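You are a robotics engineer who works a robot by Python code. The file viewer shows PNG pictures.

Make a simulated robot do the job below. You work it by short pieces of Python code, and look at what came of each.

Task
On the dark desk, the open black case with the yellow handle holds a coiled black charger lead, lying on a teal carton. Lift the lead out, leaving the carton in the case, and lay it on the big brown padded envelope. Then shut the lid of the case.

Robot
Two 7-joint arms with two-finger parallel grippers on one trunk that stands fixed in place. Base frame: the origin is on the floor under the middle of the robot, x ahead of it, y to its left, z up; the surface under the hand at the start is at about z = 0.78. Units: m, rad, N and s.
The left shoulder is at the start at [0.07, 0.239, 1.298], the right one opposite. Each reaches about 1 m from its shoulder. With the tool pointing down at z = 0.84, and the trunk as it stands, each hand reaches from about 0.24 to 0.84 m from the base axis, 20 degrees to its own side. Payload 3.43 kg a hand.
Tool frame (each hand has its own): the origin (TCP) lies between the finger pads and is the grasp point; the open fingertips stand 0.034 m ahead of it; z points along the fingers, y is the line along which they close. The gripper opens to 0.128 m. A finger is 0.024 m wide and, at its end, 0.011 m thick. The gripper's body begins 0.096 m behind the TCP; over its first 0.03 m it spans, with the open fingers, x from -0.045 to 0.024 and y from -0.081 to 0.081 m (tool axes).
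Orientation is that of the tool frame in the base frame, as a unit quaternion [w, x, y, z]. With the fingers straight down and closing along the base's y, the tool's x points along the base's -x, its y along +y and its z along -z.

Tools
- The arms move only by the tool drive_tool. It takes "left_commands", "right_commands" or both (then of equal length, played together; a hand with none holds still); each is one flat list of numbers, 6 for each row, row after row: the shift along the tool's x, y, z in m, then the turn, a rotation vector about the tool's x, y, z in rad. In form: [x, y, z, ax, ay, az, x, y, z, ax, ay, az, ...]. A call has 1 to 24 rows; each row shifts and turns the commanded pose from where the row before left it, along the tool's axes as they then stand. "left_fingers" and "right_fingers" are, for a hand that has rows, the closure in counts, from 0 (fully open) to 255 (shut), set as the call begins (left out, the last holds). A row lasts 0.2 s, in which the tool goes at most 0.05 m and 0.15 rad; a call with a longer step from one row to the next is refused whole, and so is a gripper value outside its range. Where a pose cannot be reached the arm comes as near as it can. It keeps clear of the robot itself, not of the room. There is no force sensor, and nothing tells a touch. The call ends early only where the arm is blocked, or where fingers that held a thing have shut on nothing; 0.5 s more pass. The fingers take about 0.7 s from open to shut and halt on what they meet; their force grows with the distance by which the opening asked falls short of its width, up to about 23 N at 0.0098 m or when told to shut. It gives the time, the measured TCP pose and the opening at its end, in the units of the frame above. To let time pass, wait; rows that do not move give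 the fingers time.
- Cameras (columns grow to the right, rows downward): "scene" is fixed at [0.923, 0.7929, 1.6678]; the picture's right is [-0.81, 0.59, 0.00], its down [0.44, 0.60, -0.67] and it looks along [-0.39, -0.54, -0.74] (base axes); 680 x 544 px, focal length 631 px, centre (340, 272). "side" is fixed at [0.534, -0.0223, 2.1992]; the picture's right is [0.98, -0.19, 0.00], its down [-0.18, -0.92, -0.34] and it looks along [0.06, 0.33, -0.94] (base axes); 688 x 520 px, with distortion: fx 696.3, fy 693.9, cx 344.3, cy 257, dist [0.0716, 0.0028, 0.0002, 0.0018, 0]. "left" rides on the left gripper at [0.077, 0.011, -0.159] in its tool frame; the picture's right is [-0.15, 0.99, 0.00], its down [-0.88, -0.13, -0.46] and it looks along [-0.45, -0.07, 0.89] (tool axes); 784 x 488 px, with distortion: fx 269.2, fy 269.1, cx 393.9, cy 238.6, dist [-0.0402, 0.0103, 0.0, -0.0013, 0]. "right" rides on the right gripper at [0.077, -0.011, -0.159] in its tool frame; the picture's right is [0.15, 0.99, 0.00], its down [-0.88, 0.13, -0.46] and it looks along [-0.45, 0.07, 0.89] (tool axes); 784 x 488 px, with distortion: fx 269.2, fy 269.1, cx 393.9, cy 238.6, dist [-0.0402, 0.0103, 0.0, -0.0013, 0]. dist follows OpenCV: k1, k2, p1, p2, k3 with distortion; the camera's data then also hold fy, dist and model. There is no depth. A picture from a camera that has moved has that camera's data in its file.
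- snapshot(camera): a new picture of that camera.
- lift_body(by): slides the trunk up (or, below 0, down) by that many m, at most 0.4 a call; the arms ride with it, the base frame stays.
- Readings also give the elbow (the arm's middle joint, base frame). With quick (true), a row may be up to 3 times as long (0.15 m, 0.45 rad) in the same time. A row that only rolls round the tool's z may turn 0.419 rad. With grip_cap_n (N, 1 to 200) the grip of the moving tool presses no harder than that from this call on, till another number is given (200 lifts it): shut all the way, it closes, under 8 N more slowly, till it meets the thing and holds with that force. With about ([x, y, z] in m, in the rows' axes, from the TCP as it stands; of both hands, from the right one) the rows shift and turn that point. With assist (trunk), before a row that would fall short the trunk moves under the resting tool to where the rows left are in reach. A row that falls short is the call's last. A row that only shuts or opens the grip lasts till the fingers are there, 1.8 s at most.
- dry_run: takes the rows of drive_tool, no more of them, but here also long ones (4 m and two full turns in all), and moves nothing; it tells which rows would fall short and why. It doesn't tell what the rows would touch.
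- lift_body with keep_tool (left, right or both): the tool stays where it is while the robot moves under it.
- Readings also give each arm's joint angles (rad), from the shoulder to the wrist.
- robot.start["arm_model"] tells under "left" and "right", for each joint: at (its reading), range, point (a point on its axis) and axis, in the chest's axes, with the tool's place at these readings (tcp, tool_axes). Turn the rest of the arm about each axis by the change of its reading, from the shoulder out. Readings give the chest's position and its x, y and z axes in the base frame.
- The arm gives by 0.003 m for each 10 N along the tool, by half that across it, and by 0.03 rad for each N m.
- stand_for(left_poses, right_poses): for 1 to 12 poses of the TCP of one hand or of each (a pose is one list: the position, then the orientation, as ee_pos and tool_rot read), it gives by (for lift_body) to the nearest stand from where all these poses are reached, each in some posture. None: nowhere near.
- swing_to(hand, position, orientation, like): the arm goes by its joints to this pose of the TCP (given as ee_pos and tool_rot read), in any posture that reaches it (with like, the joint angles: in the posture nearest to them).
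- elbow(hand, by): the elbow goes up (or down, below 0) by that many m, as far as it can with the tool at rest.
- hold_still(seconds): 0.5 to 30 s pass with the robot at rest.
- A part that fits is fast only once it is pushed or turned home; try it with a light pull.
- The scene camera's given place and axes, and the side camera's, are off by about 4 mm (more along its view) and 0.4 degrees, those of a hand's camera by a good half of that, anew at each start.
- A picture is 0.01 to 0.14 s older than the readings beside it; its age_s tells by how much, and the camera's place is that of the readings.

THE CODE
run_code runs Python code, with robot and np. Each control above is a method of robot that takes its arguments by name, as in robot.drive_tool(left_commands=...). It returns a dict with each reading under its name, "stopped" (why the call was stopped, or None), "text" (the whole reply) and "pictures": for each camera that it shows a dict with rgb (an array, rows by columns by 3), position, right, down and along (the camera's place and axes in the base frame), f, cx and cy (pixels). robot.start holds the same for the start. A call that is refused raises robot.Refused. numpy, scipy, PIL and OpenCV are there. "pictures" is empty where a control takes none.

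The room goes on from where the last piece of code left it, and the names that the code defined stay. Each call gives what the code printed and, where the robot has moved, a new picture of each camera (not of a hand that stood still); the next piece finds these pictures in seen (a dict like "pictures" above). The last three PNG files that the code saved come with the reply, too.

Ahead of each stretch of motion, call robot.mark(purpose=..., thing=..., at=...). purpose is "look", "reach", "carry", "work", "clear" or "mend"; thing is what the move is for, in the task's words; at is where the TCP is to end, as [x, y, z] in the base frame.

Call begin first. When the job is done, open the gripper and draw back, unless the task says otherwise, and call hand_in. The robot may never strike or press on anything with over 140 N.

Request:
begin()

```text
The code runs in /workdir/runs/start0.
time_s: 0.0
left_ee_pos: [0.4176, 0.4499, 1.2224]
left_tool_rot: [-0.001, 0.0, 1.0, -0.001]
left_grip_width: 0.128
left_joint angles: [-0.257, 1.892, 0.524, 2.14, -1.176, 1.606, -2.442]
left_elbow: [0.1358, 0.643, 1.4396]
right_ee_pos: [0.663, 0.0207, 1.2354]
right_tool_rot: [-0.001, 0.0, 1.0, -0.001]
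right_grip_width: 0.128
right_joint angles: [1.775, 0.129, -1.414, 1.227, -1.44, 1.806, -2.011]
right_elbow: [0.4896, -0.2638, 1.3921]
trunk travel left (down, up): [-0.778, 0.162]
chest position: [0.0053, 0.0035, 1.2989]
chest axes: [[1.0, 0.0, -0.0037], [0.0, 1.0, -0.0019], [0.0037, 0.0019, 1.0]]
at 0 s; pictures: scene, right, left, side
```

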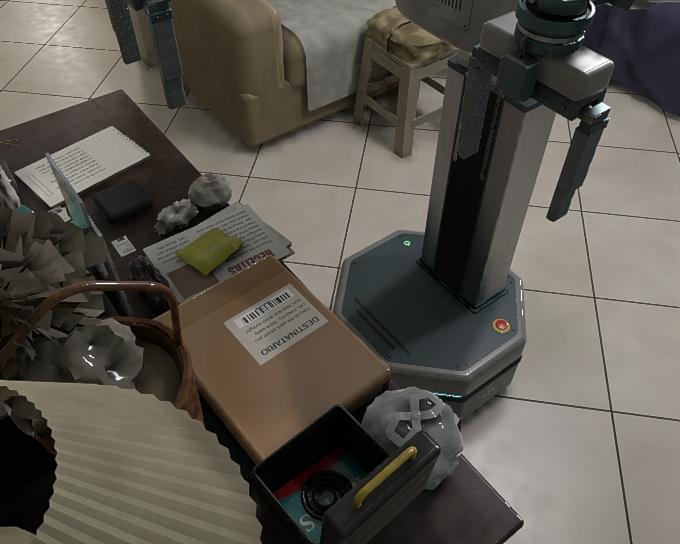

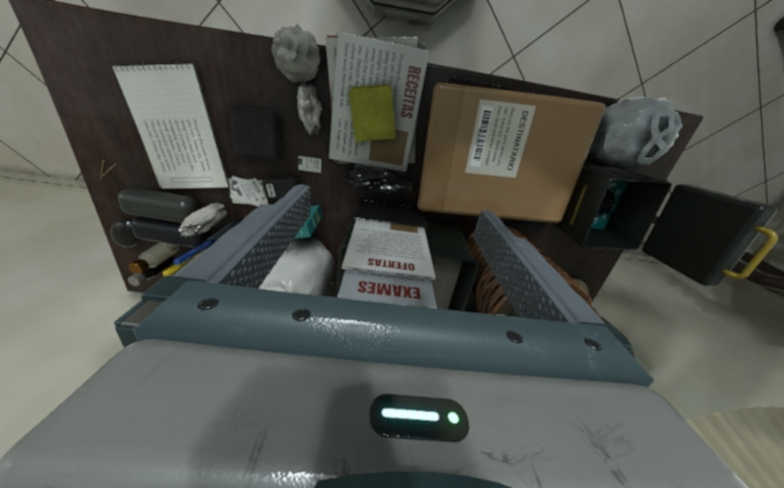

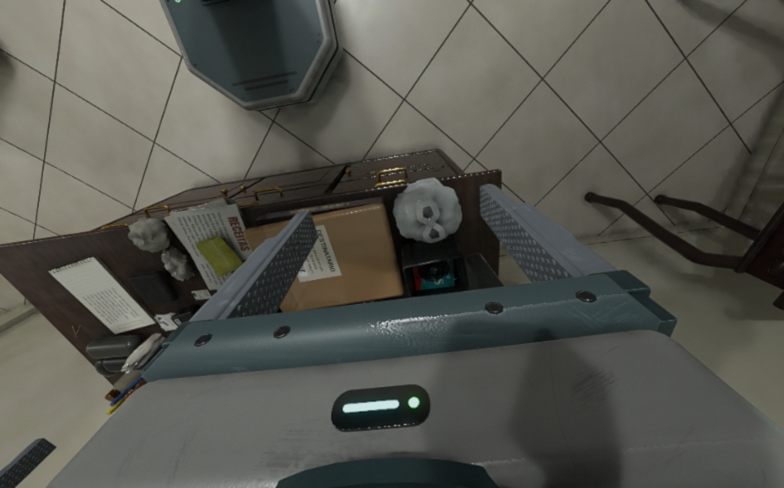

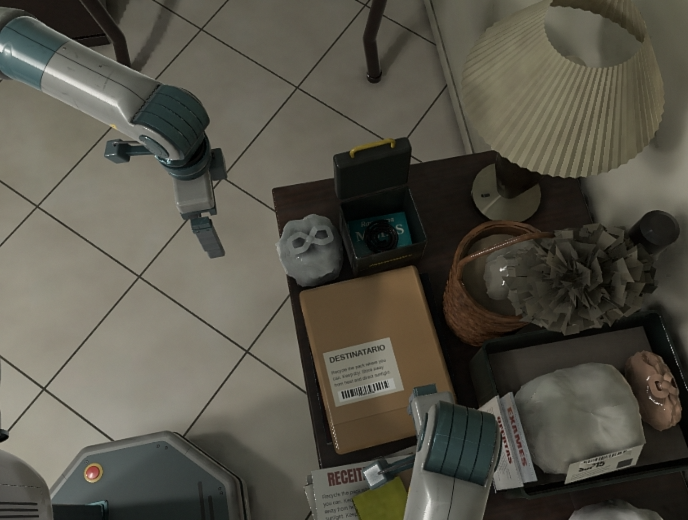

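```python
from PIL import Image
import cv2
S=robot.start
print(S.keys())
P=S['pictures']
for k,v in P.items():
    print(k,{a:(b if a!='rgb' else b.shape) for a,b in v.items()})
def crop(pic,x0,y0,x1,y1,s,name,gamma=1.0):
    im=pic['rgb'][y0:y1,x0:x1]
    im=cv2.resize(im,None,fx=s,fy=s,interpolation=cv2.INTER_CUBIC)
    im=(255*(im/255.)**gamma).astype(np.uint8)
    Image.fromarray(im).save(name)
crop(P['side'],300,120,460,300,6,'a.png',0.55)
crop(P['scene'],230,370,480,544,5,'b.png',0.55)
crop(P['right'],540,130,784,310,5,'c.png',0.6)
print(S['arm_model'])
```

```text
dict_keys(['stopped', 'text', 'time_s', 'left_ee_pos', 'left_tool_rot', 'left_grip_width', 'left_joint angles', 'left_elbow', 'right_ee_pos', 'right_tool_rot', 'right_grip_width', 'right_joint angles', 'right_elbow', 'trunk travel left (down, up)', 'chest position', 'chest axes', 'pictures', 'arm_model'])
scene {'position': array([0.923 , 0.7929, 1.6678]), 'right': array([-0.8069,  0.5907,  0.    ]), 'down': array([ 0.4397,  0.6005, -0.6679]), 'along': array([-0.3945, -0.5389, -0.7443]), 'f': 630.8, 'cx': 340.0, 'cy': 272.0, 'age_s': 0.089, 'rgb': (544, 680, 3)}
right {'position': array([0.5856, 0.0096, 1.394 ]), 'right': array([-0.1453,  0.9893, -0.0011]), 'down': array([0.8814, 0.1299, 0.4542]), 'along': array([ 0.4495,  0.065 , -0.891 ]), 'f': 269.2, 'cx': 393.9, 'cy': 238.6, 'fy': 269.1, 'dist': array([-0.0402,  0.0103,  0.    , -0.0013,  0.    ]), 'model': 'radial', 'age_s': 0.024, 'rgb': (488, 784, 3)}
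left {'position': array([0.3398, 0.4619, 1.3825]), 'right': array([ 0.1469,  0.9891, -0.0012]), 'down': array([ 0.8804, -0.1303,  0.4559]), 'along': array([ 0.4508, -0.0681, -0.89  ]), 'f': 269.2, 'cx': 393.9, 'cy': 238.6, 'fy': 269.1, 'dist': array([-0.0402,  0.0103,  0.    , -0.0013,  0.    ]), 'model': 'radial', 'age_s': 0.02, 'rgb': (488, 784, 3)}
side {'position': array([ 0.534 , -0.0223,  2.1992]), 'right': array([ 0.9817, -0.1904,  0.    ]), 'down': array([-0.179 , -0.9233, -0.3397]), 'along': array([ 0.0647,  0.3335, -0.9405]), 'f': 696.3, 'cx': 344.3, 'cy': 257.0, 'fy': 693.9, 'dist': array([0.0716, 0.0028, 0.0002, 0.0018, 0.    ]), 'model': 'radial', 'age_s': 0.095, 'rgb': (520, 688, 3)}
{'left': {'at': [-0.25639, 1.89229, 0.5229, 2.13995, -1.17618, 1.60518, -2.44119], 'range': [[-1.15192, 2.96706], [-0.40143, 2.56563], [-2.56563, 2.56563], [0.03491, 2.51327], [-2.86234, 2.86234], [-2.00713, 2.00713], [-3.00197, 3.00197]], 'point': [[0.0652, 0.1608, 0.0009], [0.0652, 0.237, 0.0011], [0.0753, 0.3588, 0.0406], [0.1303, 0.638, 0.1408], [0.2316, 0.5919, 0.1576], [0.4064, 0.4444, 0.1663], [0.4067, 0.4445, 0.1113]], 'axis': [[0.0, -1.0, -0.0019], [0.9683, 0.0005, -0.2499], [-0.079, -0.9482, -0.3078], [0.2781, 0.2755, -0.9202], [-0.7638, 0.6443, -0.0379], [0.6446, 0.7645, 0.0058], [-0.0064, -0.0022, 1.0]], 'slides': [False, False, False, False, False, False, False], 'tcp': [0.4079, 0.4449, -0.0697], 'tool_axes': [[-1.0, 0.0001, -0.0064], [0.0001, 1.0, 0.0022], [0.0064, 0.0022, -1.0]]}, 'right': {'at': [1.77517, 0.12863, -1.41441, 1.22749, -1.4392, 1.80659, -2.01114], 'range': [[-1.15192, 2.96706], [-0.40143, 2.56563], [-2.56563, 2.56563], [0.03491, 2.51327], [-2.86234, 2.86234], [-2.00713, 2.00713], [-3.00197, 3.00197]], 'point': [[0.0652, -0.1658, 0.0003], [0.0652, -0.2419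, 0.0001], [0.1899, -0.2585, 0.0264], [0.4839, -0.2651, 0.0937], [0.5572, -0.1851, 0.1237], [0.6518, 0.0161, 0.1783], [0.6521, 0.0162, 0.1233]], 'axis': [[0.0, -1.0, -0.0019], [0.2065, 0.0019, -0.9784], [0.9704, -0.1286, 0.2046], [-0.2235, -0.1562, 0.9621], [0.413, 0.8789, 0.2387], [-0.9045, 0.4264, -0.0046], [0.0064, 0.0027, -1.0]], 'slides': [False, False, False, False, False, False, False], 'tcp': [0.6533, 0.0167, -0.0577], 'tool_axes': [[-1.0, 0.0001, -0.0064], [0.0001, 1.0, 0.0027], [0.0064, 0.0027, -1.0]]}}
at 0 s; pictures: a.png, b.png, c.png
```

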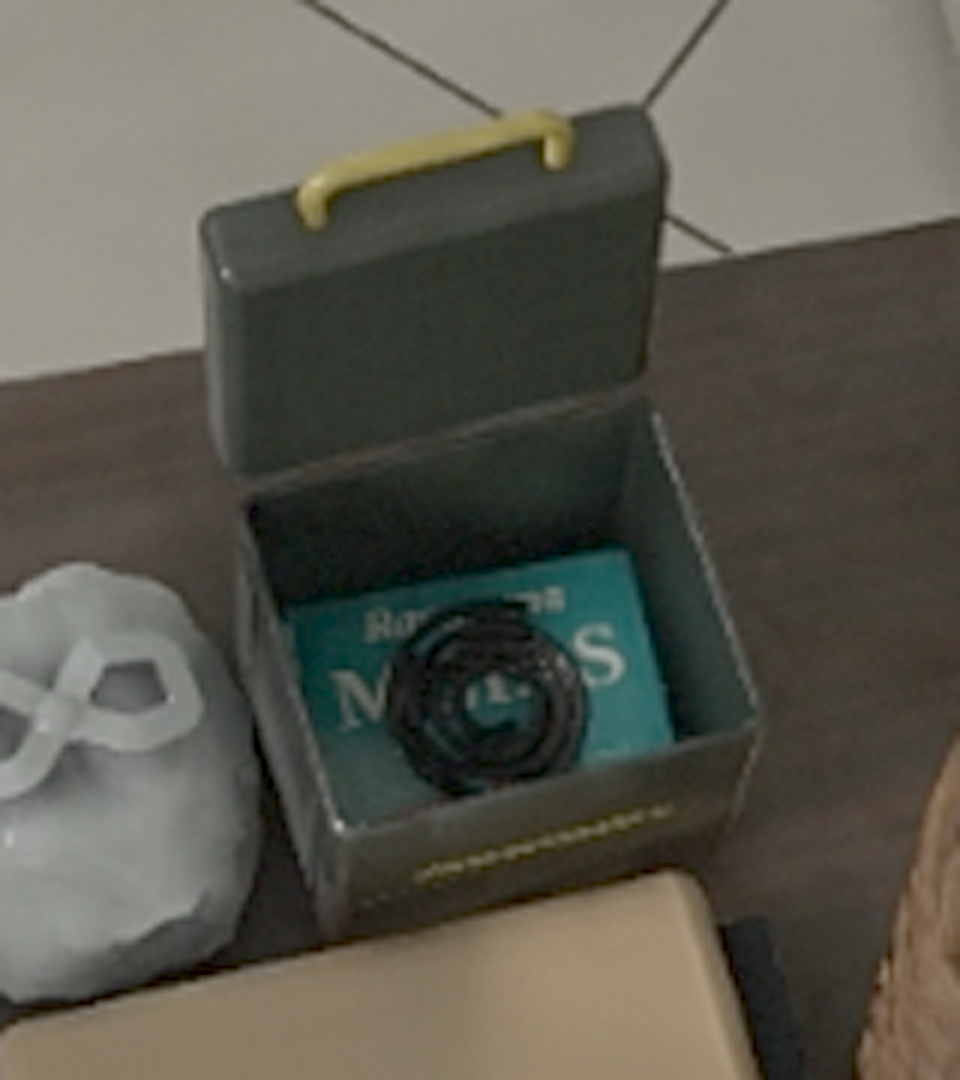

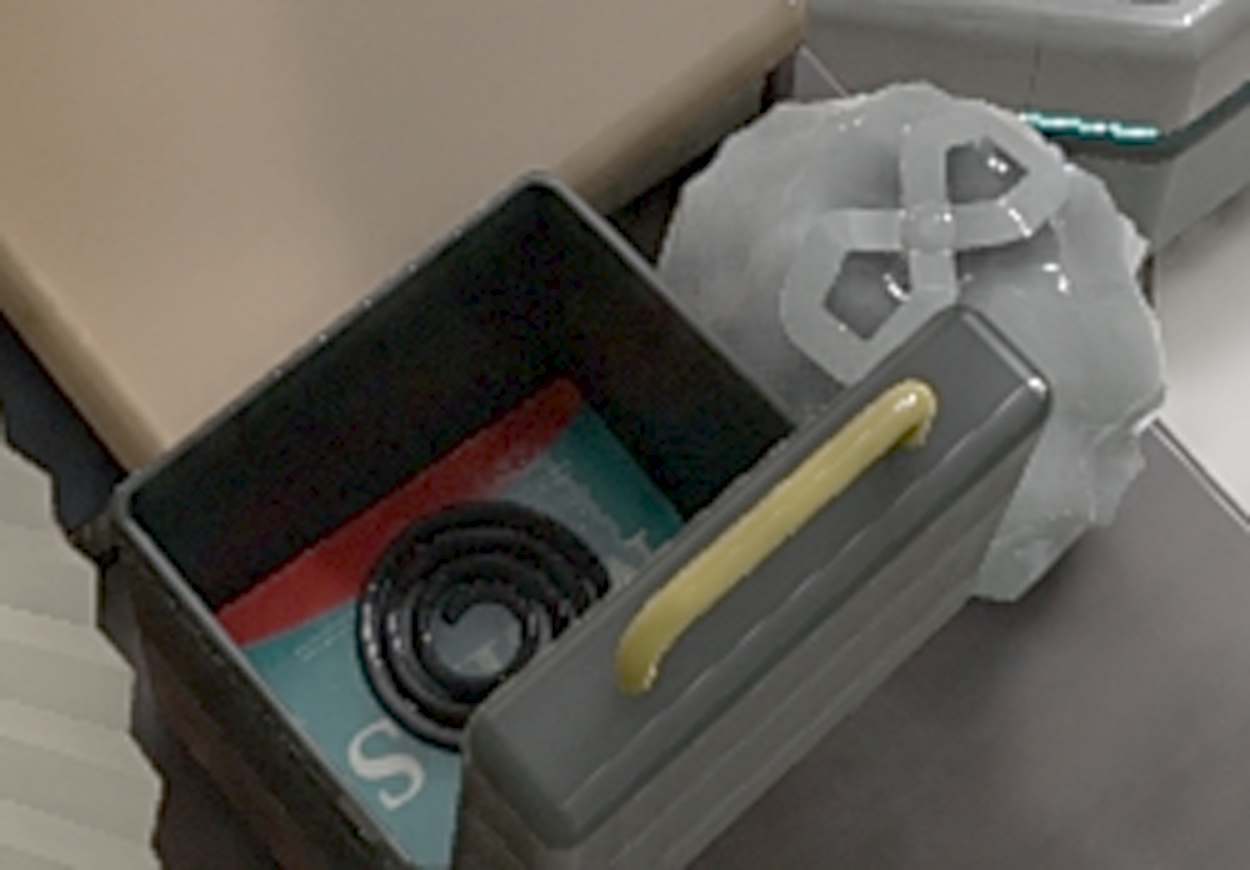

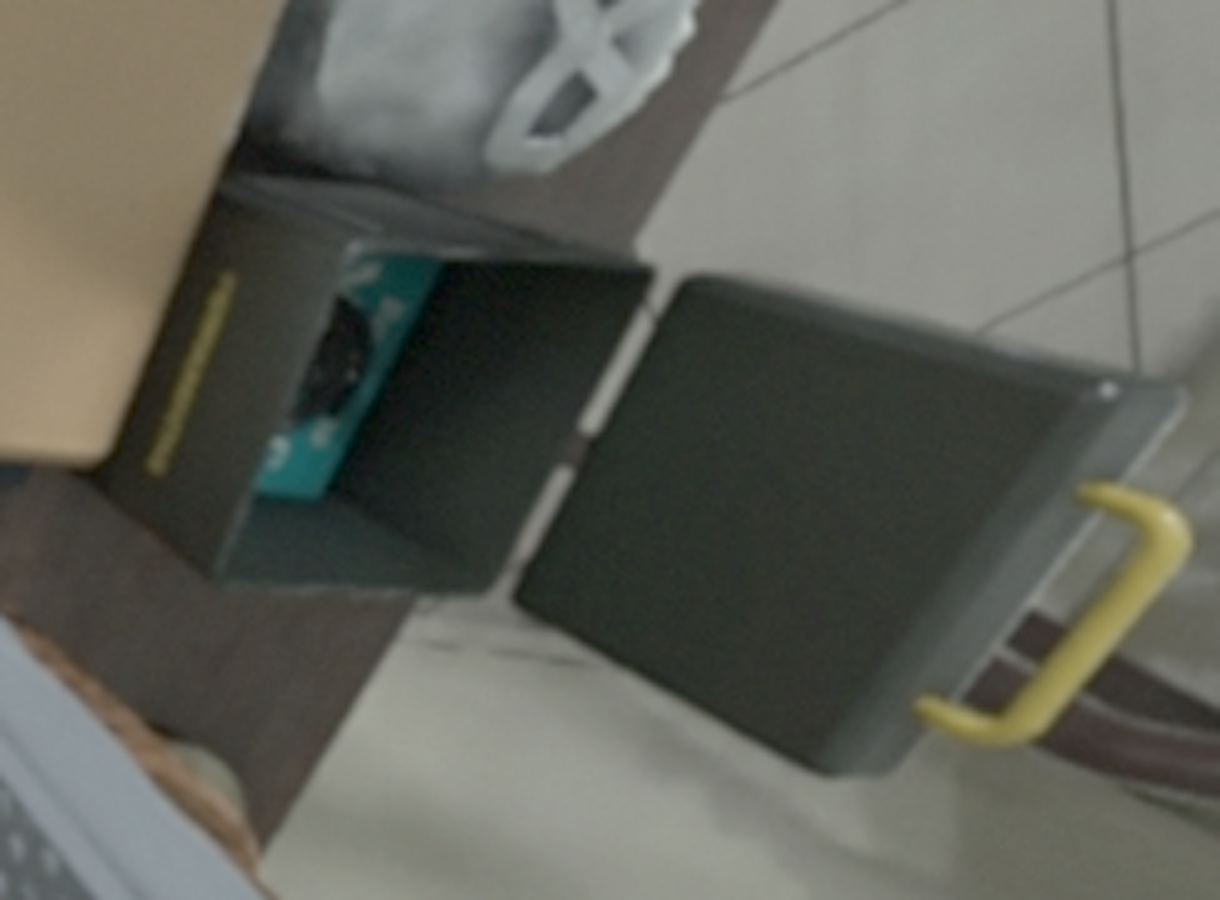

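```python
from scipy.spatial.transform import Rotation as Rot
from scipy.optimize import least_squares
def Kd(p):
    K=np.array([[p['f'],0,p['cx']],[0,p.get('fy',p['f']),p['cy']],[0,0,1.]])
    return K,np.array(p.get('dist',np.zeros(5)),float)
def Rm(p): 
    M=np.array([p['right'],p['down'],p['along']]).T
    u,s,vt=np.linalg.svd(M); return u@vt
def ray(p,uv):
    K,d=Kd(p)
    n=cv2.undistortPoints(np.array([[uv]],float),K,d)[0,0]
    v=Rm(p)@np.array([n[0],n[1],1]); return np.array(p['position']),v/np.linalg.norm(v)
def proj(p,X):
    X=np.atleast_2d(np.array(X,float))
    K,d=Kd(p)
    c=(X-p['position'])@Rm(p)
    return cv2.projectPoints(c,np.zeros(3),np.zeros(3),K,d)[0][:,0]
def tri(obs):
    A=np.zeros((3,3));b=np.zeros(3)
    for p,uv in obs:
        o,v=ray(p,uv);M=np.eye(3)-np.outer(v,v);A+=M;b+=M@o
    X=np.linalg.solve(A,b)
    return X.round(4),[ (proj(p,X)[0]-uv).round(1).tolist() for p,uv in obs]
def onz(p,uv,z):
    o,v=ray(p,uv);return (o+v*(z-o[2])/v[2]).round(4)
def cc(x0,y0,s): return lambda x,y:(x0+(x+.5)/s-.5,y0+(y+.5)/s-.5)
a=cc(300,120,6);b=cc(230,370,5);c=cc(540,130,5)
sd,sc,rt,lf=P['side'],P['scene'],P['right'],P['left']
pts={
'rim near-front(-x,-y)':[(sd,a(340,830)),(sc,b(538,175)),(rt,c(352,245))],
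'rim far-front(+x,-y)':[(sd,a(760,720)),(sc,b(117,497)),(rt,c(220,580))],
'rim near-back':[(sd,a(243,497)),(rt,c(652,268))],
'rim far-back':[(sd,a(652,398)),(rt,c(492,592))],
'handle foot near':[(sd,a(315,222)),(sc,b(912,435)),(rt,c(1083,492))],
'handle foot far':[(sd,a(557,162)),(sc,b(635,685)),(rt,c(920,708))],
'handle corner near':[(sd,a(314,187)),(sc,b(913,400)),(rt,c(1170,530))],
'handle corner far':[(sd,a(555,125)),(sc,b(640,640)),(rt,c(1015,728))],
'lid top inner near':[(sd,a(228,282)),(sc,b(962,305)),(rt,c(1085,385))],
'lid top outer near':[(sd,a(203,218)),(sc,b(1047,388)),(rt,c(1183,393))],
'lid top inner far':[(sd,a(665,170)),(sc,b(468,725)),(rt,c(820,770))],
'lid top outer far':[(sd,a(645,104)),(sc,b(565,845)),(rt,c(885,770))],
'coil':[(sd,a(488,700)),(sc,b(485,625))],
'S':[(sd,a(602,655)),(sc,b(388,767))],
'knot':[(sd,a(62,715)),(sc,b(930,232)),(rt,c(595,45))],
}
for k,v in pts.items(): print(k,*tri(v))
crop(P['left'],380,160,520,310,7,'a.png',0.55)
crop(P['side'],250,0,688,500,2.5,'b.png',0.7)
crop(P['scene'],0,200,540,544,2.5,'c.png',0.7)
```

```text
rim near-front(-x,-y) [0.6526 0.4328 0.8949] [[3.0, -0.1], [6.7, -2.2], [-2.5, 1.2]]
rim far-front(+x,-y) [0.7966 0.4456 0.8977] [[2.3, -0.9], [6.7, -2.2], [-2.5, 1.0]]
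rim near-back [0.6384 0.5581 0.8969] [[0.3, -0.1], [0.2, -0.3]]
rim far-back [0.7795 0.5642 0.9059] [[-0.7, -0.0], [-0.5, 0.6]]
handle foot near [0.6715 0.5912 1.0253] [[1.9, -1.0], [5.0, -3.0], [-4.5, 0.3]]
handle foot far [0.7522 0.599  1.0243] [[2.4, -1.6], [5.9, -3.7], [-4.1, -0.2]]
handle corner near [0.6731 0.5921 1.0463] [[2.9, -1.1], [6.1, -3.6], [-4.9, -0.4]]
handle corner far [0.7489 0.5999 1.046 ] [[1.7, -1.2], [8.7, -4.4], [-6.7, 1.6]]
lid top inner near [0.6408 0.5744 1.0212] [[2.1, 0.6], [5.6, -1.8], [-2.6, 1.1]]
lid top outer near [0.6382 0.6    1.0224] [[2.4, -0.7], [5.9, -3.2], [-4.9, 0.5]]
lid top inner far [0.784  0.5871 1.0235] [[2.1, -0.1], [7.6, -2.5], [-3.0, 1.2]]
lid top outer far [0.7826 0.6156 1.0193] [[1.2, -0.9], [5.9, -2.9], [-3.8, 0.9]]
coil [0.722  0.4987 0.8099] [[3.2, 0.9], [5.1, -1.0]]
S [0.7657 0.5118 0.802 ] [[2.5, 0.6], [4.1, -0.8]]
knot [0.5691 0.5013 0.8755] [[2.4, -1.3], [5.1, -2.8], [-3.8, 0.7]]
at 0 s; pictures: a.png, b.png, c.png
```

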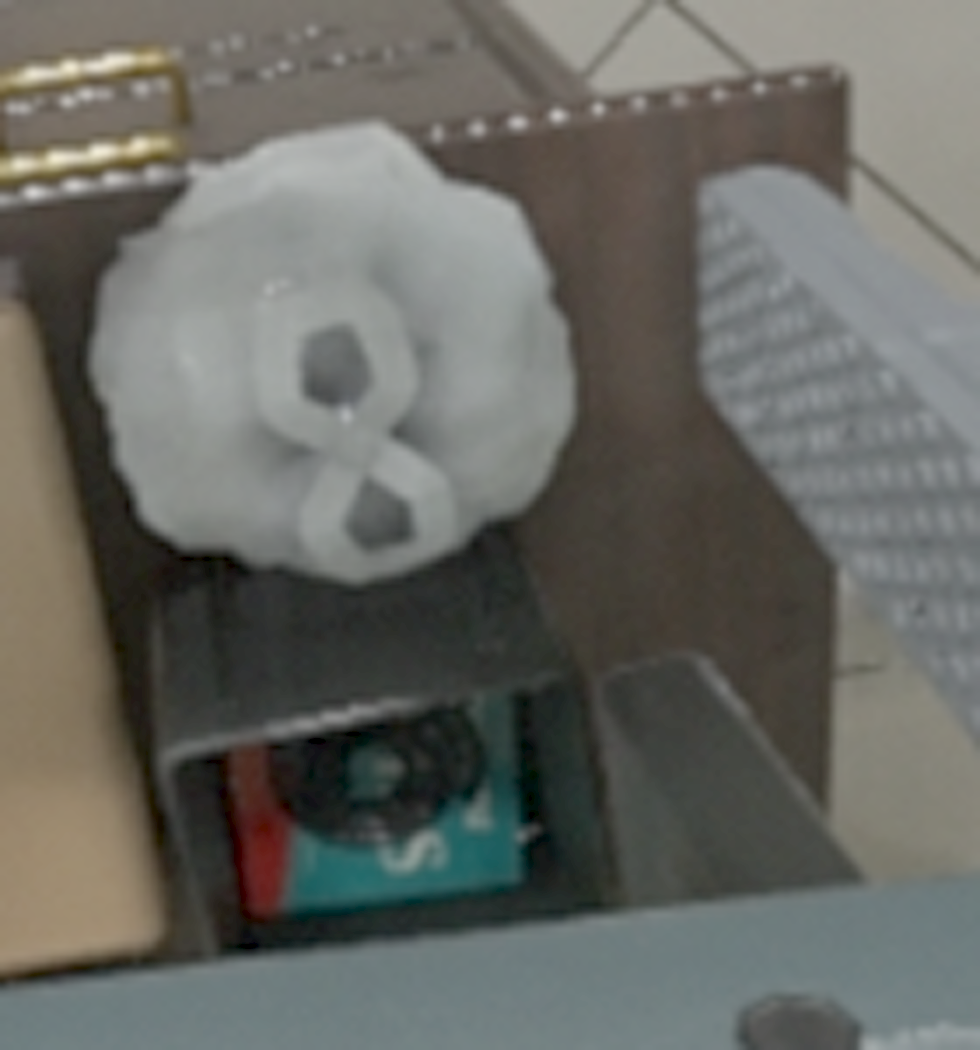

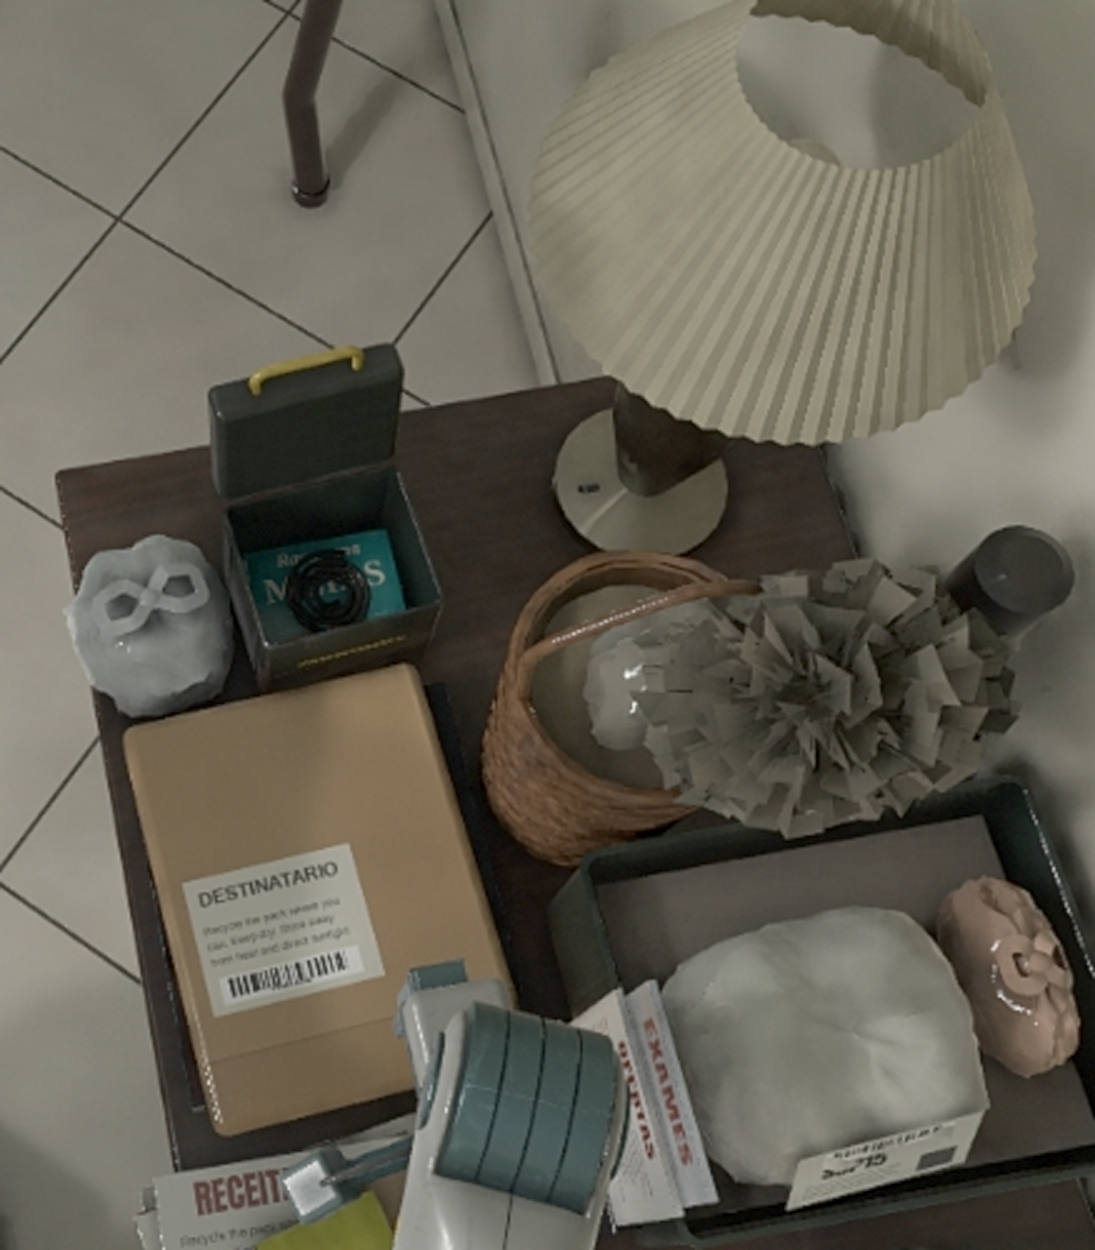

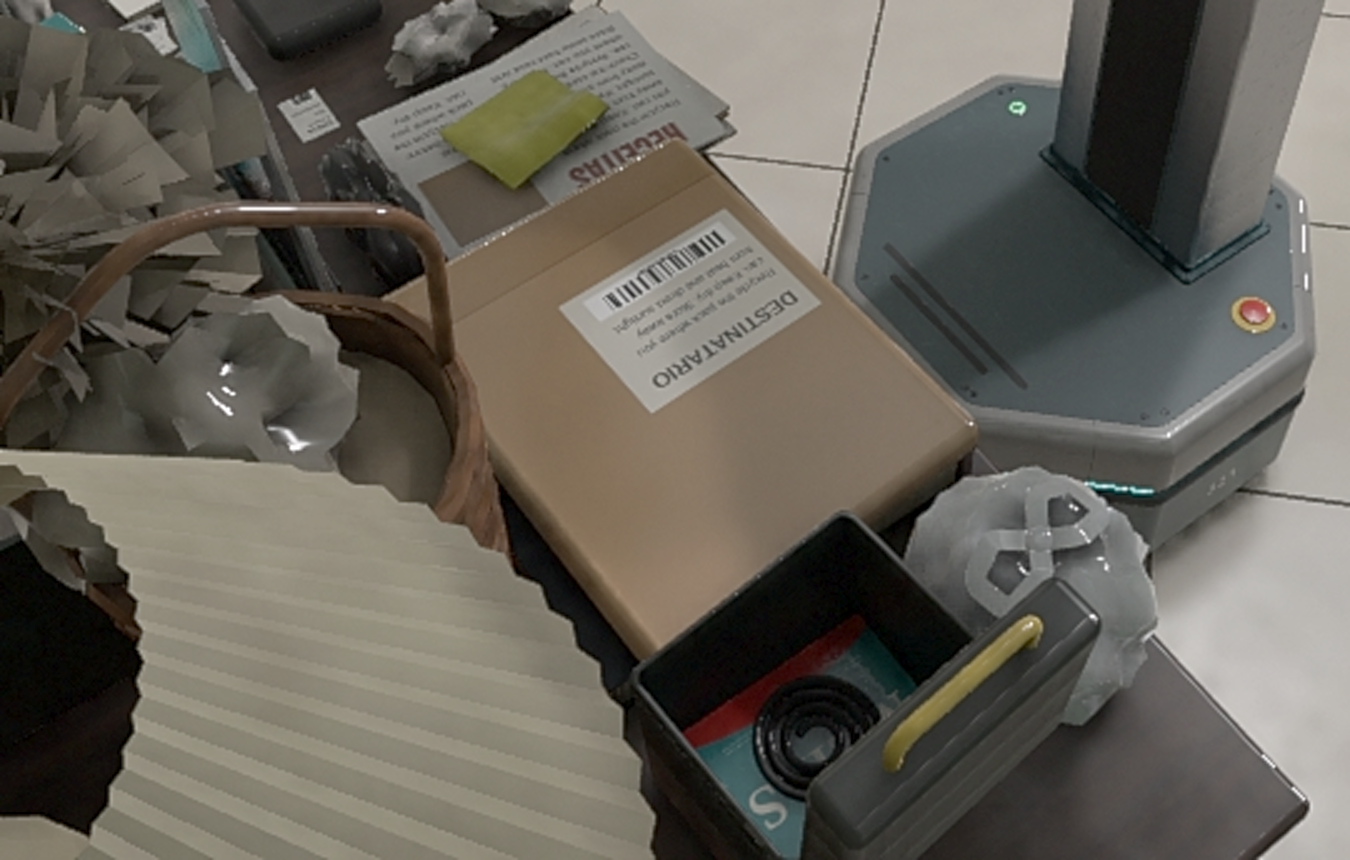

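```python
crop(P['right'],320,20,720,240,3.5,'a.png',0.7)
crop(P['left'],140,0,520,320,3.5,'b.png',0.7)
crop(P['side'],0,150,460,520,3,'c.png',0.7)
```

```text
at 0 s; pictures: a.png, b.png, c.png
```

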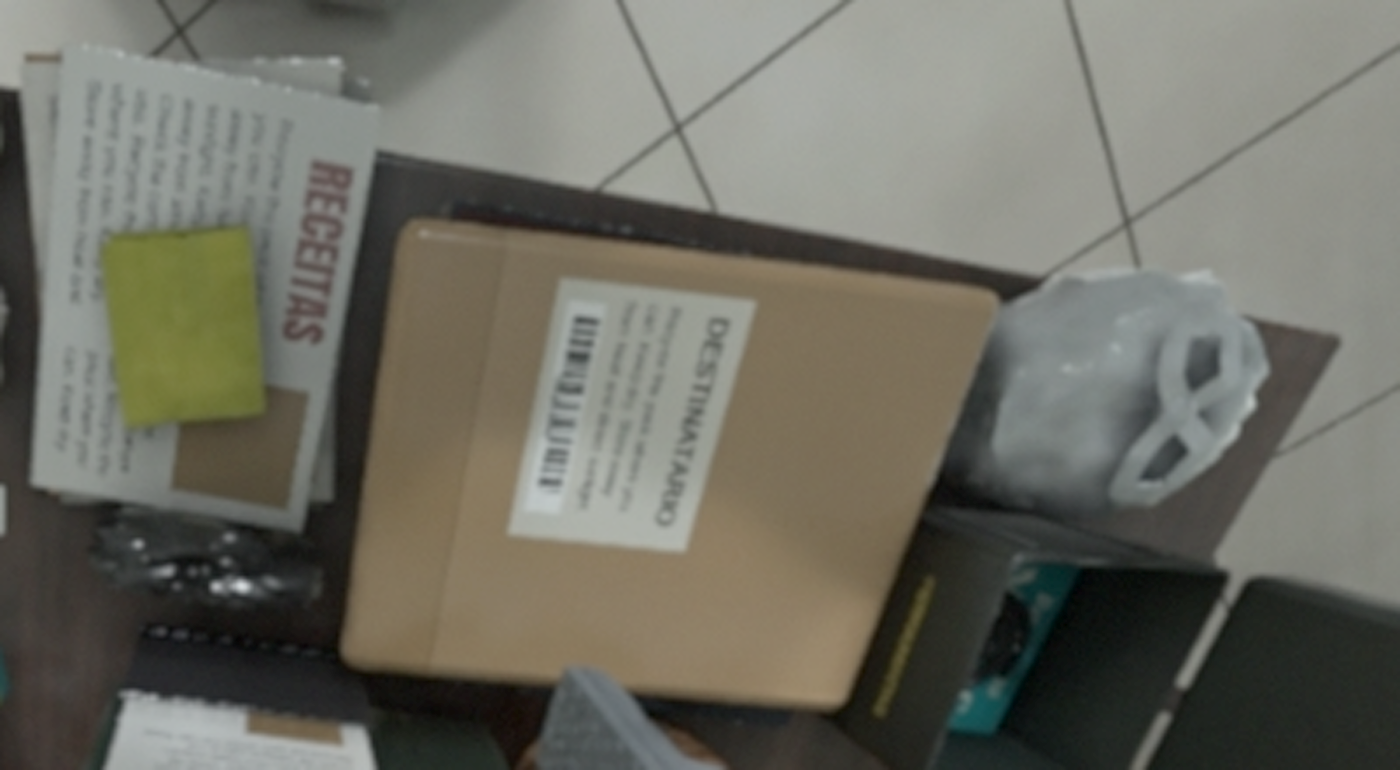

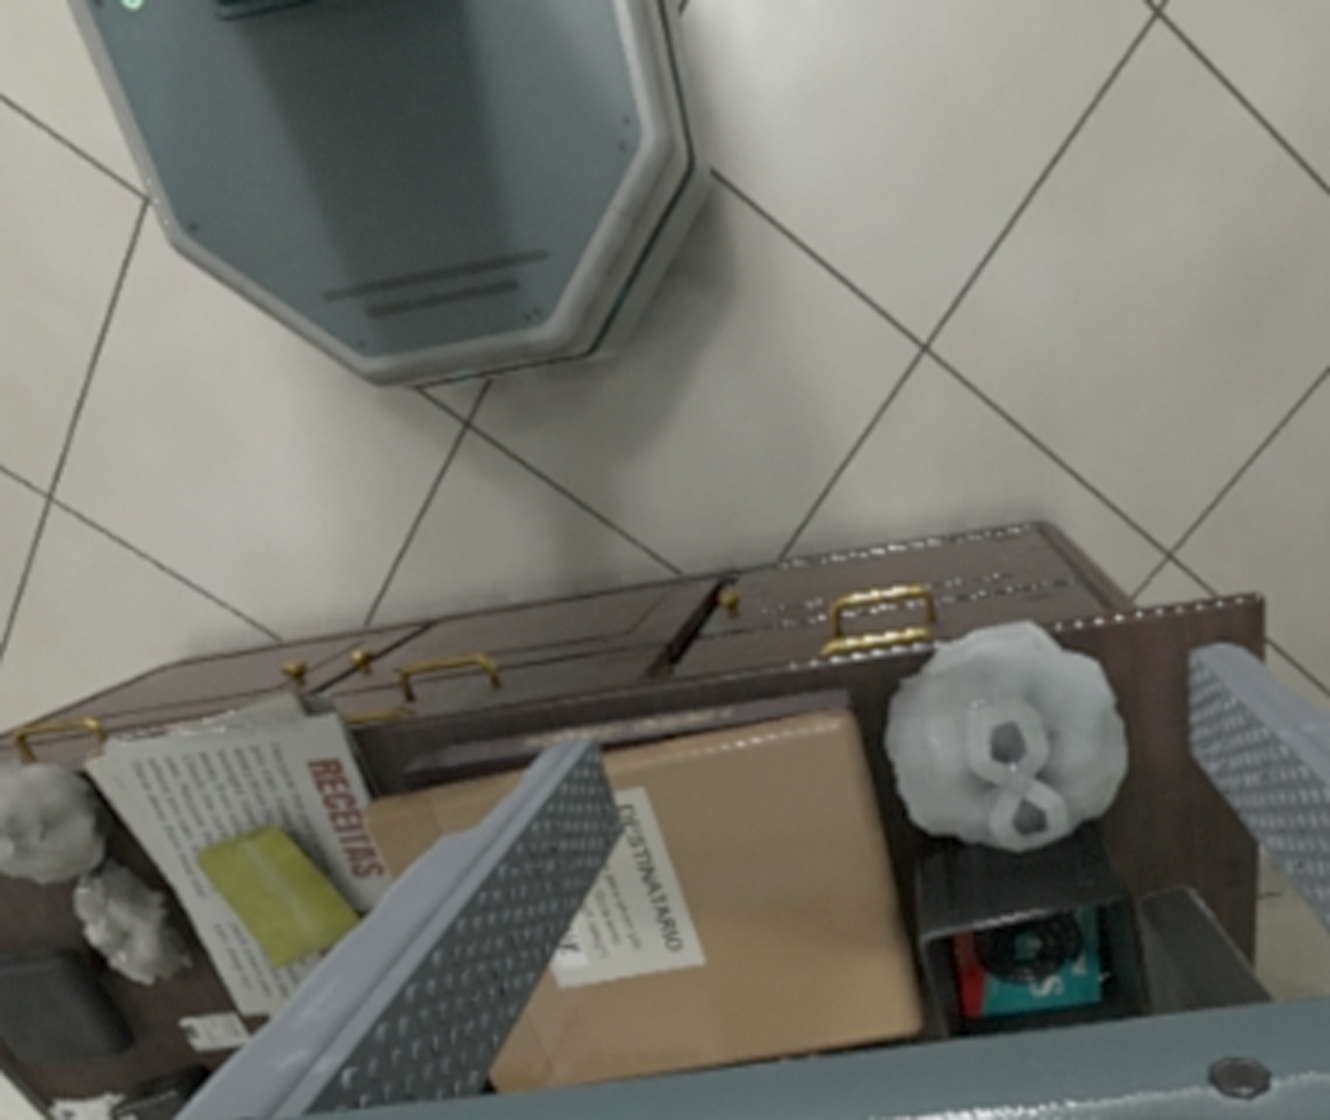

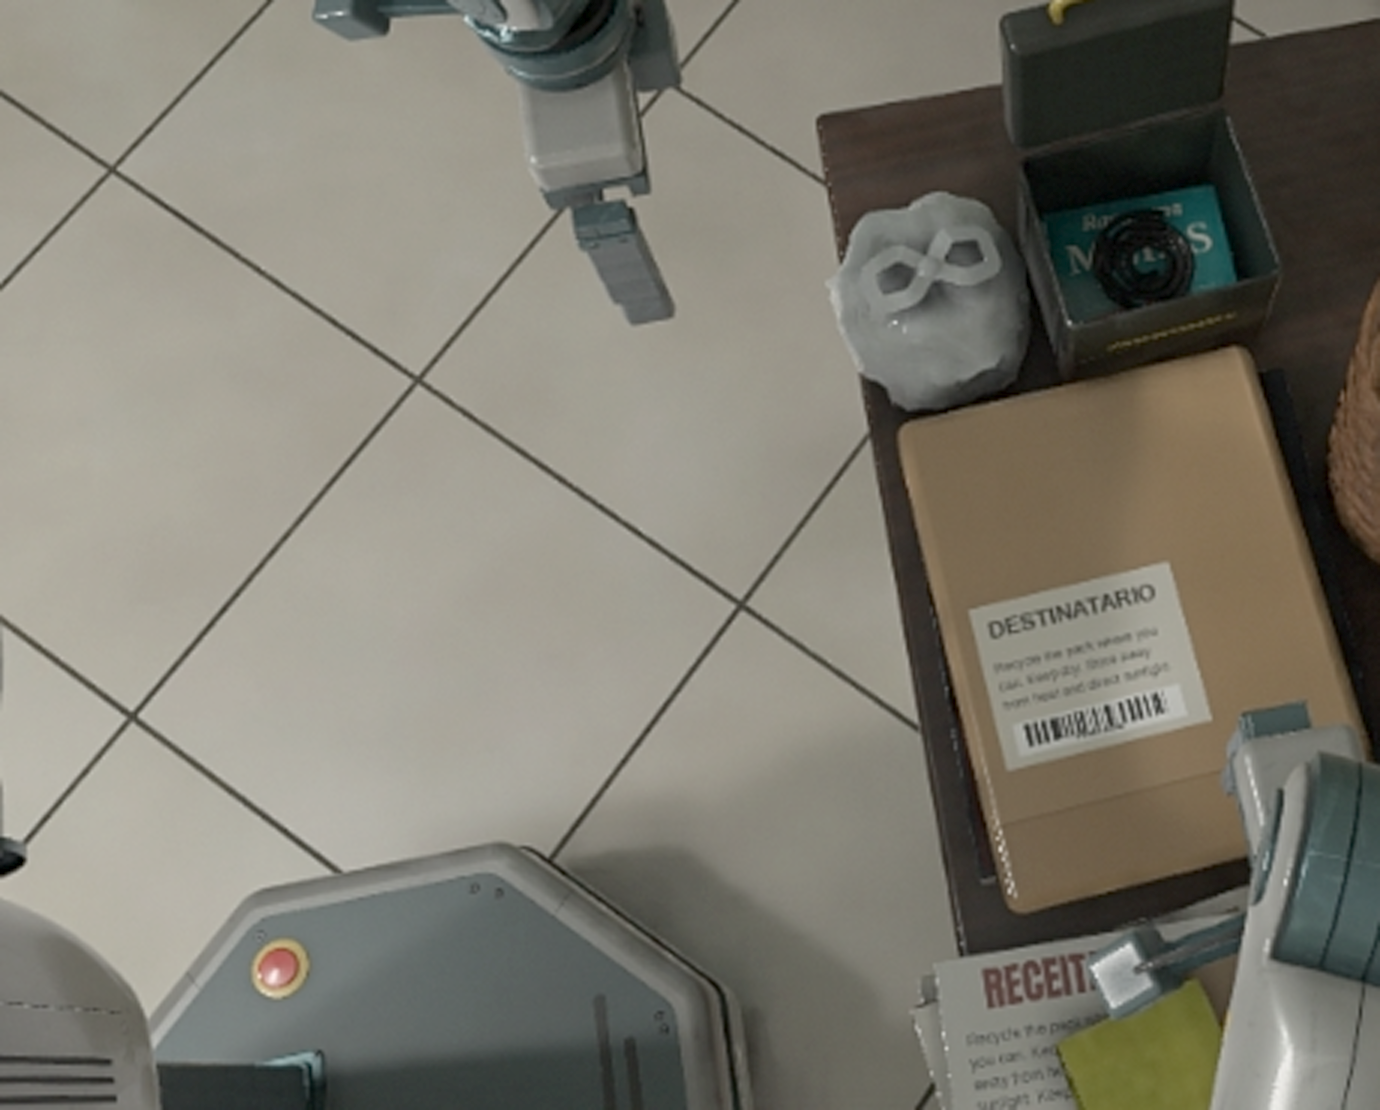

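```python
r2=cc(320,20,3.5);l2=cc(140,0,3.5);s2=cc(0,150,3);c2=cc(0,200,2.5);l1=cc(380,160,7);s3=cc(250,0,2.5)
obs={
'labTL':[('side',s2(968,609)),('scene',c2(821,304)),('right',r2(757,300)),('left',l2(643,786))],
'labTR':[('side',s2(1168,562)),('scene',c2(652,412)),('right',r2(686,551)),('left',l2(705,963))],
'labBR':[('side',s2(1212,720)),('scene',c2(559,306)),('right',r2(508,535)),('left',l2(561,989))],
'labBL':[('side',s2(1007,771)),('scene',c2(725,209)),('right',r2(560,277))],
'deskc':[('side',s2(818,116)),('scene',c2(1310,803)),('right',r2(1340,338)),('left',l2(1263,594))],
'knot':[('side',a(62,715)),('scene',b(930,232)),('right',c(595,45)),('left',l1(355,440))],
'estop':[('side',s2(279,967)),('scene',c2(1254,312))],
'st1':[('side',s2(600,995)),('scene',c2(1026,387)),('left',l2(548,255))],
'st2':[('side',s2(630,1038)),('scene',c2(986,373)),('left',l2(517,285))],
'st3':[('scene',c2(886,244)),('left',l2(323,297))],
'st4':[('scene',c2(892,274)),('left',l2(367,313))],
'f1':[('side',s2(741,605)),('left',l2(926,348))],
'f2':[('side',s2(418,380)),('left',l2(1159,12))],
'cloth1':[('side',s2(1059,1044)),('scene',c2(609,105)),('right',r2(247,227)),('left',l2(277,826))],
'cloth2':[('side',s2(1196,979)),('scene',c2(515,188)),('right',r2(265,414))],
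'cloth3':[('scene',c2(441,135)),('right',r2(127,427)),('left',l2(278,966))],
'rimNF':[('side',a(340,830)),('scene',b(538,175)),('right',c(352,245)),('left',l1(168,758))],
'rimFF':[('side',a(760,720)),('scene',b(117,497)),('right',c(220,580))],
'rimNB':[('side',a(243,497)),('right',c(652,268)),('left',l1(577,672))],
'rimFB':[('side',a(652,398)),('right',c(492,592))],
'hfN':[('side',a(315,222)),('scene',b(912,435)),('right',c(1083,492))],
'hfF':[('side',a(557,162)),('scene',b(635,685)),('right',c(920,708))],
'S':[('side',a(602,655)),('scene',b(388,767)),('left',l1(415,855))],
'coil':[('side',a(488,700)),('scene',b(485,625)),('left',l1(375,765))],
}
names=list(obs);cams=['side','scene','right','left']
def adj(p,d):
    q=dict(p);R=Rot.from_rotvec(d[3:]).as_matrix()@Rm(p)
    q['position']=np.array(p['position'])+d[:3];q['right'],q['down'],q['along']=R.T
    return q
X0=np.array([tri([(P[k],uv) for k,uv in obs[n]])[0] for n in names])
def res(x):
    D=x[:24].reshape(4,6);X=x[24:].reshape(-1,3);r=[]
    Q={k:adj(P[k],D[i]) for i,k in enumerate(cams)}
    for n,Xi in zip(names,X):
        for k,uv in obs[n]: r+=list((proj(Q[k],Xi)[0]-uv)/0.5)
        if n in('f1','f2'): r.append(Xi[2]/0.002)
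    for i,k in enumerate(cams):
        s=1 if i<2 else .6
        r+=list(D[i,:3]/(0.004*s))+list(D[i,3:]/(0.006*s))
    return np.array(r)
sol=least_squares(res,np.r_[np.zeros(24),X0.ravel()],loss='soft_l1',f_scale=2)
D=sol.x[:24].reshape(4,6);print(D.round(4))
DD=dict(zip(cams,D))
Q={k:adj(P[k],DD[k]) for k in cams}
for n in names: print(n,*tri([(Q[k],uv) for k,uv in obs[n]]))
idn={id(P[k]):k for k in cams}
for k,v in pts.items(): print(k,*tri([(Q[idn[id(p)]],uv) for p,uv in v]))
```

```text
[[-0.0008  0.0003 -0.0004  0.0018 -0.0055  0.003 ]
 [-0.0053  0.0005  0.0003 -0.0009  0.0042 -0.0046]
 [ 0.0014 -0.0007 -0.0003  0.0018 -0.0026 -0.0002]
 [ 0.0006  0.0004  0.0006 -0.0023  0.0053 -0.0015]]
labTL [0.5526 0.2718 0.8429] [[0.2, 0.2], [0.5, -0.3], [-0.1, 0.4], [0.2, -0.1]]
labTR [0.6878 0.2789 0.8442] [[-0.0, -0.1], [0.2, -0.1], [-0.2, 0.2], [-0.0, -0.1]]
labBR [0.6942 0.1722 0.8442] [[0.2, -0.2], [-0.2, 0.2], [0.3, -0.0], [-0.4, -0.3]]
labBL [0.5582 0.1645 0.8421] [[0.0, 0.1], [0.2, -0.0], [-0.0, 0.1]]
deskc [0.508  0.6792 0.7721] [[-0.4, 0.5], [-0.1, 0.6], [0.6, -0.1], [0.0, 0.3]]
knot [0.5684 0.5021 0.8795] [[-0.1, -0.5], [-0.1, -0.3], [-0.9, -1.0], [0.6, 0.8]]
estop [-0.0864  0.2009  0.262 ] [[0.1, 0.0], [0.1, -0.0]]
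st1 [0.1832 0.1235 0.2567] [[0.0, -0.1], [-0.2, -0.0], [-0.0, -0.2]]
st2 [0.2047 0.0829 0.255 ] [[0.1, 0.0], [-0.1, -0.1], [0.1, -0.1]]
st3 [ 0.1822 -0.1257  0.2557] [[0.0, 0.0], [-0.0, 0.0]]
st4 [ 0.2046 -0.0845  0.2575] [[0.1, 0.1], [-0.1, 0.1]]
f1 [ 0.327   0.5068 -0.0074] [[0.1, -0.0], [-0.0, -0.1]]
f2 [ 0.0138  0.8239 -0.005 ] [[0.2, -0.0], [0.0, -0.2]]
cloth1 [ 0.5584 -0.0015  0.8088] [[-0.8, 0.3], [-0.3, 0.4], [0.3, 0.1], [-0.2, 0.3]]
cloth2 [0.6535 0.0216 0.7982] [[0.1, -0.4], [-0.3, 0.0], [-0.2, -0.4]]
cloth3 [ 0.673  -0.0589  0.8001] [[-0.2, -0.3], [-0.0, -0.1], [0.3, -0.1]]
rimNF [0.6524 0.4338 0.9007] [[0.7, 0.5], [0.9, -0.0], [0.6, 0.5], [-0.2, -0.4]]
rimFF [0.7952 0.4461 0.9035] [[-0.2, 0.3], [0.5, 0.1], [-0.1, 0.5]]
rimNB [0.6424 0.5595 0.8981] [[0.2, 0.7], [0.6, 0.4], [0.3, -0.3]]
rimFB [0.7849 0.5707 0.9014] [[-0.9, -0.1], [-0.6, 0.7]]
hfN [0.671  0.5921 1.0295] [[-0.1, -0.4], [-0.8, -0.0], [0.0, -0.4]]
hfF [0.7513 0.5995 1.0288] [[0.4, -0.6], [-0.2, -0.6], [-0.3, -0.7]]
S [0.7634 0.5135 0.8161] [[-0.2, -0.2], [-0.6, -0.1], [0.0, -0.1]]
coil [0.7197 0.5011 0.8213] [[0.2, 0.3], [1.0, 0.4], [-0.2, 0.3]]
rim near-front(-x,-y) [0.6521 0.4337 0.9001] [[0.6, 0.7], [1.1, 0.1], [0.4, 0.2]]
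rim far-front(+x,-y) [0.7952 0.4461 0.9035] [[-0.2, 0.3], [0.5, 0.1], [-0.1, 0.5]]
rim near-back [0.6425 0.5634 0.8931] [[-0.1, 0.0], [-0.1, 0.1]]
rim far-back [0.7849 0.5707 0.9014] [[-0.9, -0.1], [-0.6, 0.7]]
handle foot near [0.671  0.5921 1.0295] [[-0.1, -0.4], [-0.8, -0.0], [0.0, -0.4]]
handle foot far [0.7513 0.5995 1.0288] [[0.4, -0.6], [-0.2, -0.6], [-0.3, -0.7]]
handle corner near [0.6726 0.593  1.0503] [[1.0, -0.5], [0.2, -0.5], [0.0, -1.1]]
handle corner far [0.748  0.6005 1.0503] [[-0.3, -0.3], [2.5, -1.2], [-2.6, 1.2]]
lid top inner near [0.6404 0.5754 1.0253] [[0.1, 1.1], [-0.0, 1.1], [2.1, 0.2]]
lid top outer near [0.6379 0.6009 1.0265] [[0.4, -0.1], [0.2, -0.2], [0.1, -0.4]]
lid top inner far [0.7829 0.5875 1.0281] [[0.1, 1.0], [1.2, 0.6], [0.5, 0.8]]
lid top outer far [0.7815 0.6159 1.024 ] [[-0.8, 0.2], [-0.4, 0.3], [-0.2, 0.6]]
coil [0.7201 0.5007 0.8228] [[0.4, 0.1], [0.7, -0.1]]
S [0.7633 0.5136 0.8154] [[-0.3, -0.1], [-0.5, 0.1]]
knot [0.5691 0.5023 0.8805] [[0.2, -0.8], [-0.3, -0.4], [-0.5, -0.5]]
at 0 s; pictures: none, as the robot has not moved
```

```python
side_rim=[s3(*p) for p in [(590,75),(548,135),(530,210),(545,290),(590,360),(660,410),(750,440),(830,443),(920,420),(985,370),(1025,300),(1037,230)]]
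scene_rim=[c2(*p) for p in [(340,475),(430,510),(500,552),(560,605),(605,668),(635,740),(652,830)]]
def circ(x,n=360):
    c0=x[:3];r=x[3];R=Rot.from_rotvec([x[4],x[5],0]).as_matrix()
    t=np.linspace(0,2*np.pi,n);return c0+(R@np.array([r*np.cos(t),r*np.sin(t),0*t])).T
def rs(x):
    C=circ(x,1440);r=[]
    for k,L in(('side',side_rim),('scene',scene_rim)):
        U=proj(Q[k],C)
        for uv in L:r.append(np.min(np.linalg.norm(U-uv,axis=1)))
    return np.r_[r,x[4]/.1,x[5]/.1]
for z in(1.05,1.2,1.3):
    s=least_squares(rs,[1.0,.58,z,.17,0,0],diff_step=1e-3,x_scale=.01);print(s.x.round(3),s.cost)
    C=circ(s.x);print(C[np.argmin(C[:,0])])
lamp=s.x
print('basket handle',tri([(Q['side'],s3(600,625)),(Q['scene'],c2(300,212))]))
print(tri([(Q['side'],s3(530,660)),(Q['scene'],c2(420,230))]))
crop(P['side'],60,50,260,270,5,'a.png',0.7)
crop(P['scene'],430,0,660,240,5,'b.png',0.7)
crop(P['side'],340,370,520,520,6,'c.png',0.7)
```

```text
[ 1.012  0.56   1.207  0.162  0.058 -0.038] 7.027106226919766
[0.84980582 0.56164662 1.20087115]
[ 1.013  0.561  1.203  0.164  0.031 -0.017] 5.812534150850964
[0.84989493 0.56263564 1.20040473]
[ 1.013  0.561  1.206  0.163  0.054 -0.037] 6.49319221583837
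[0.84983748 0.56220445 1.20030445]
basket handle (array([0.8404, 0.3134, 1.1706]), [[3.3, 0.2], [5.1, -0.5]])
(array([0.7986, 0.3128, 1.1285]), [[1.0, 0.1], [1.4, -0.2]])
at 0 s; pictures: a.png, b.png, c.png
```

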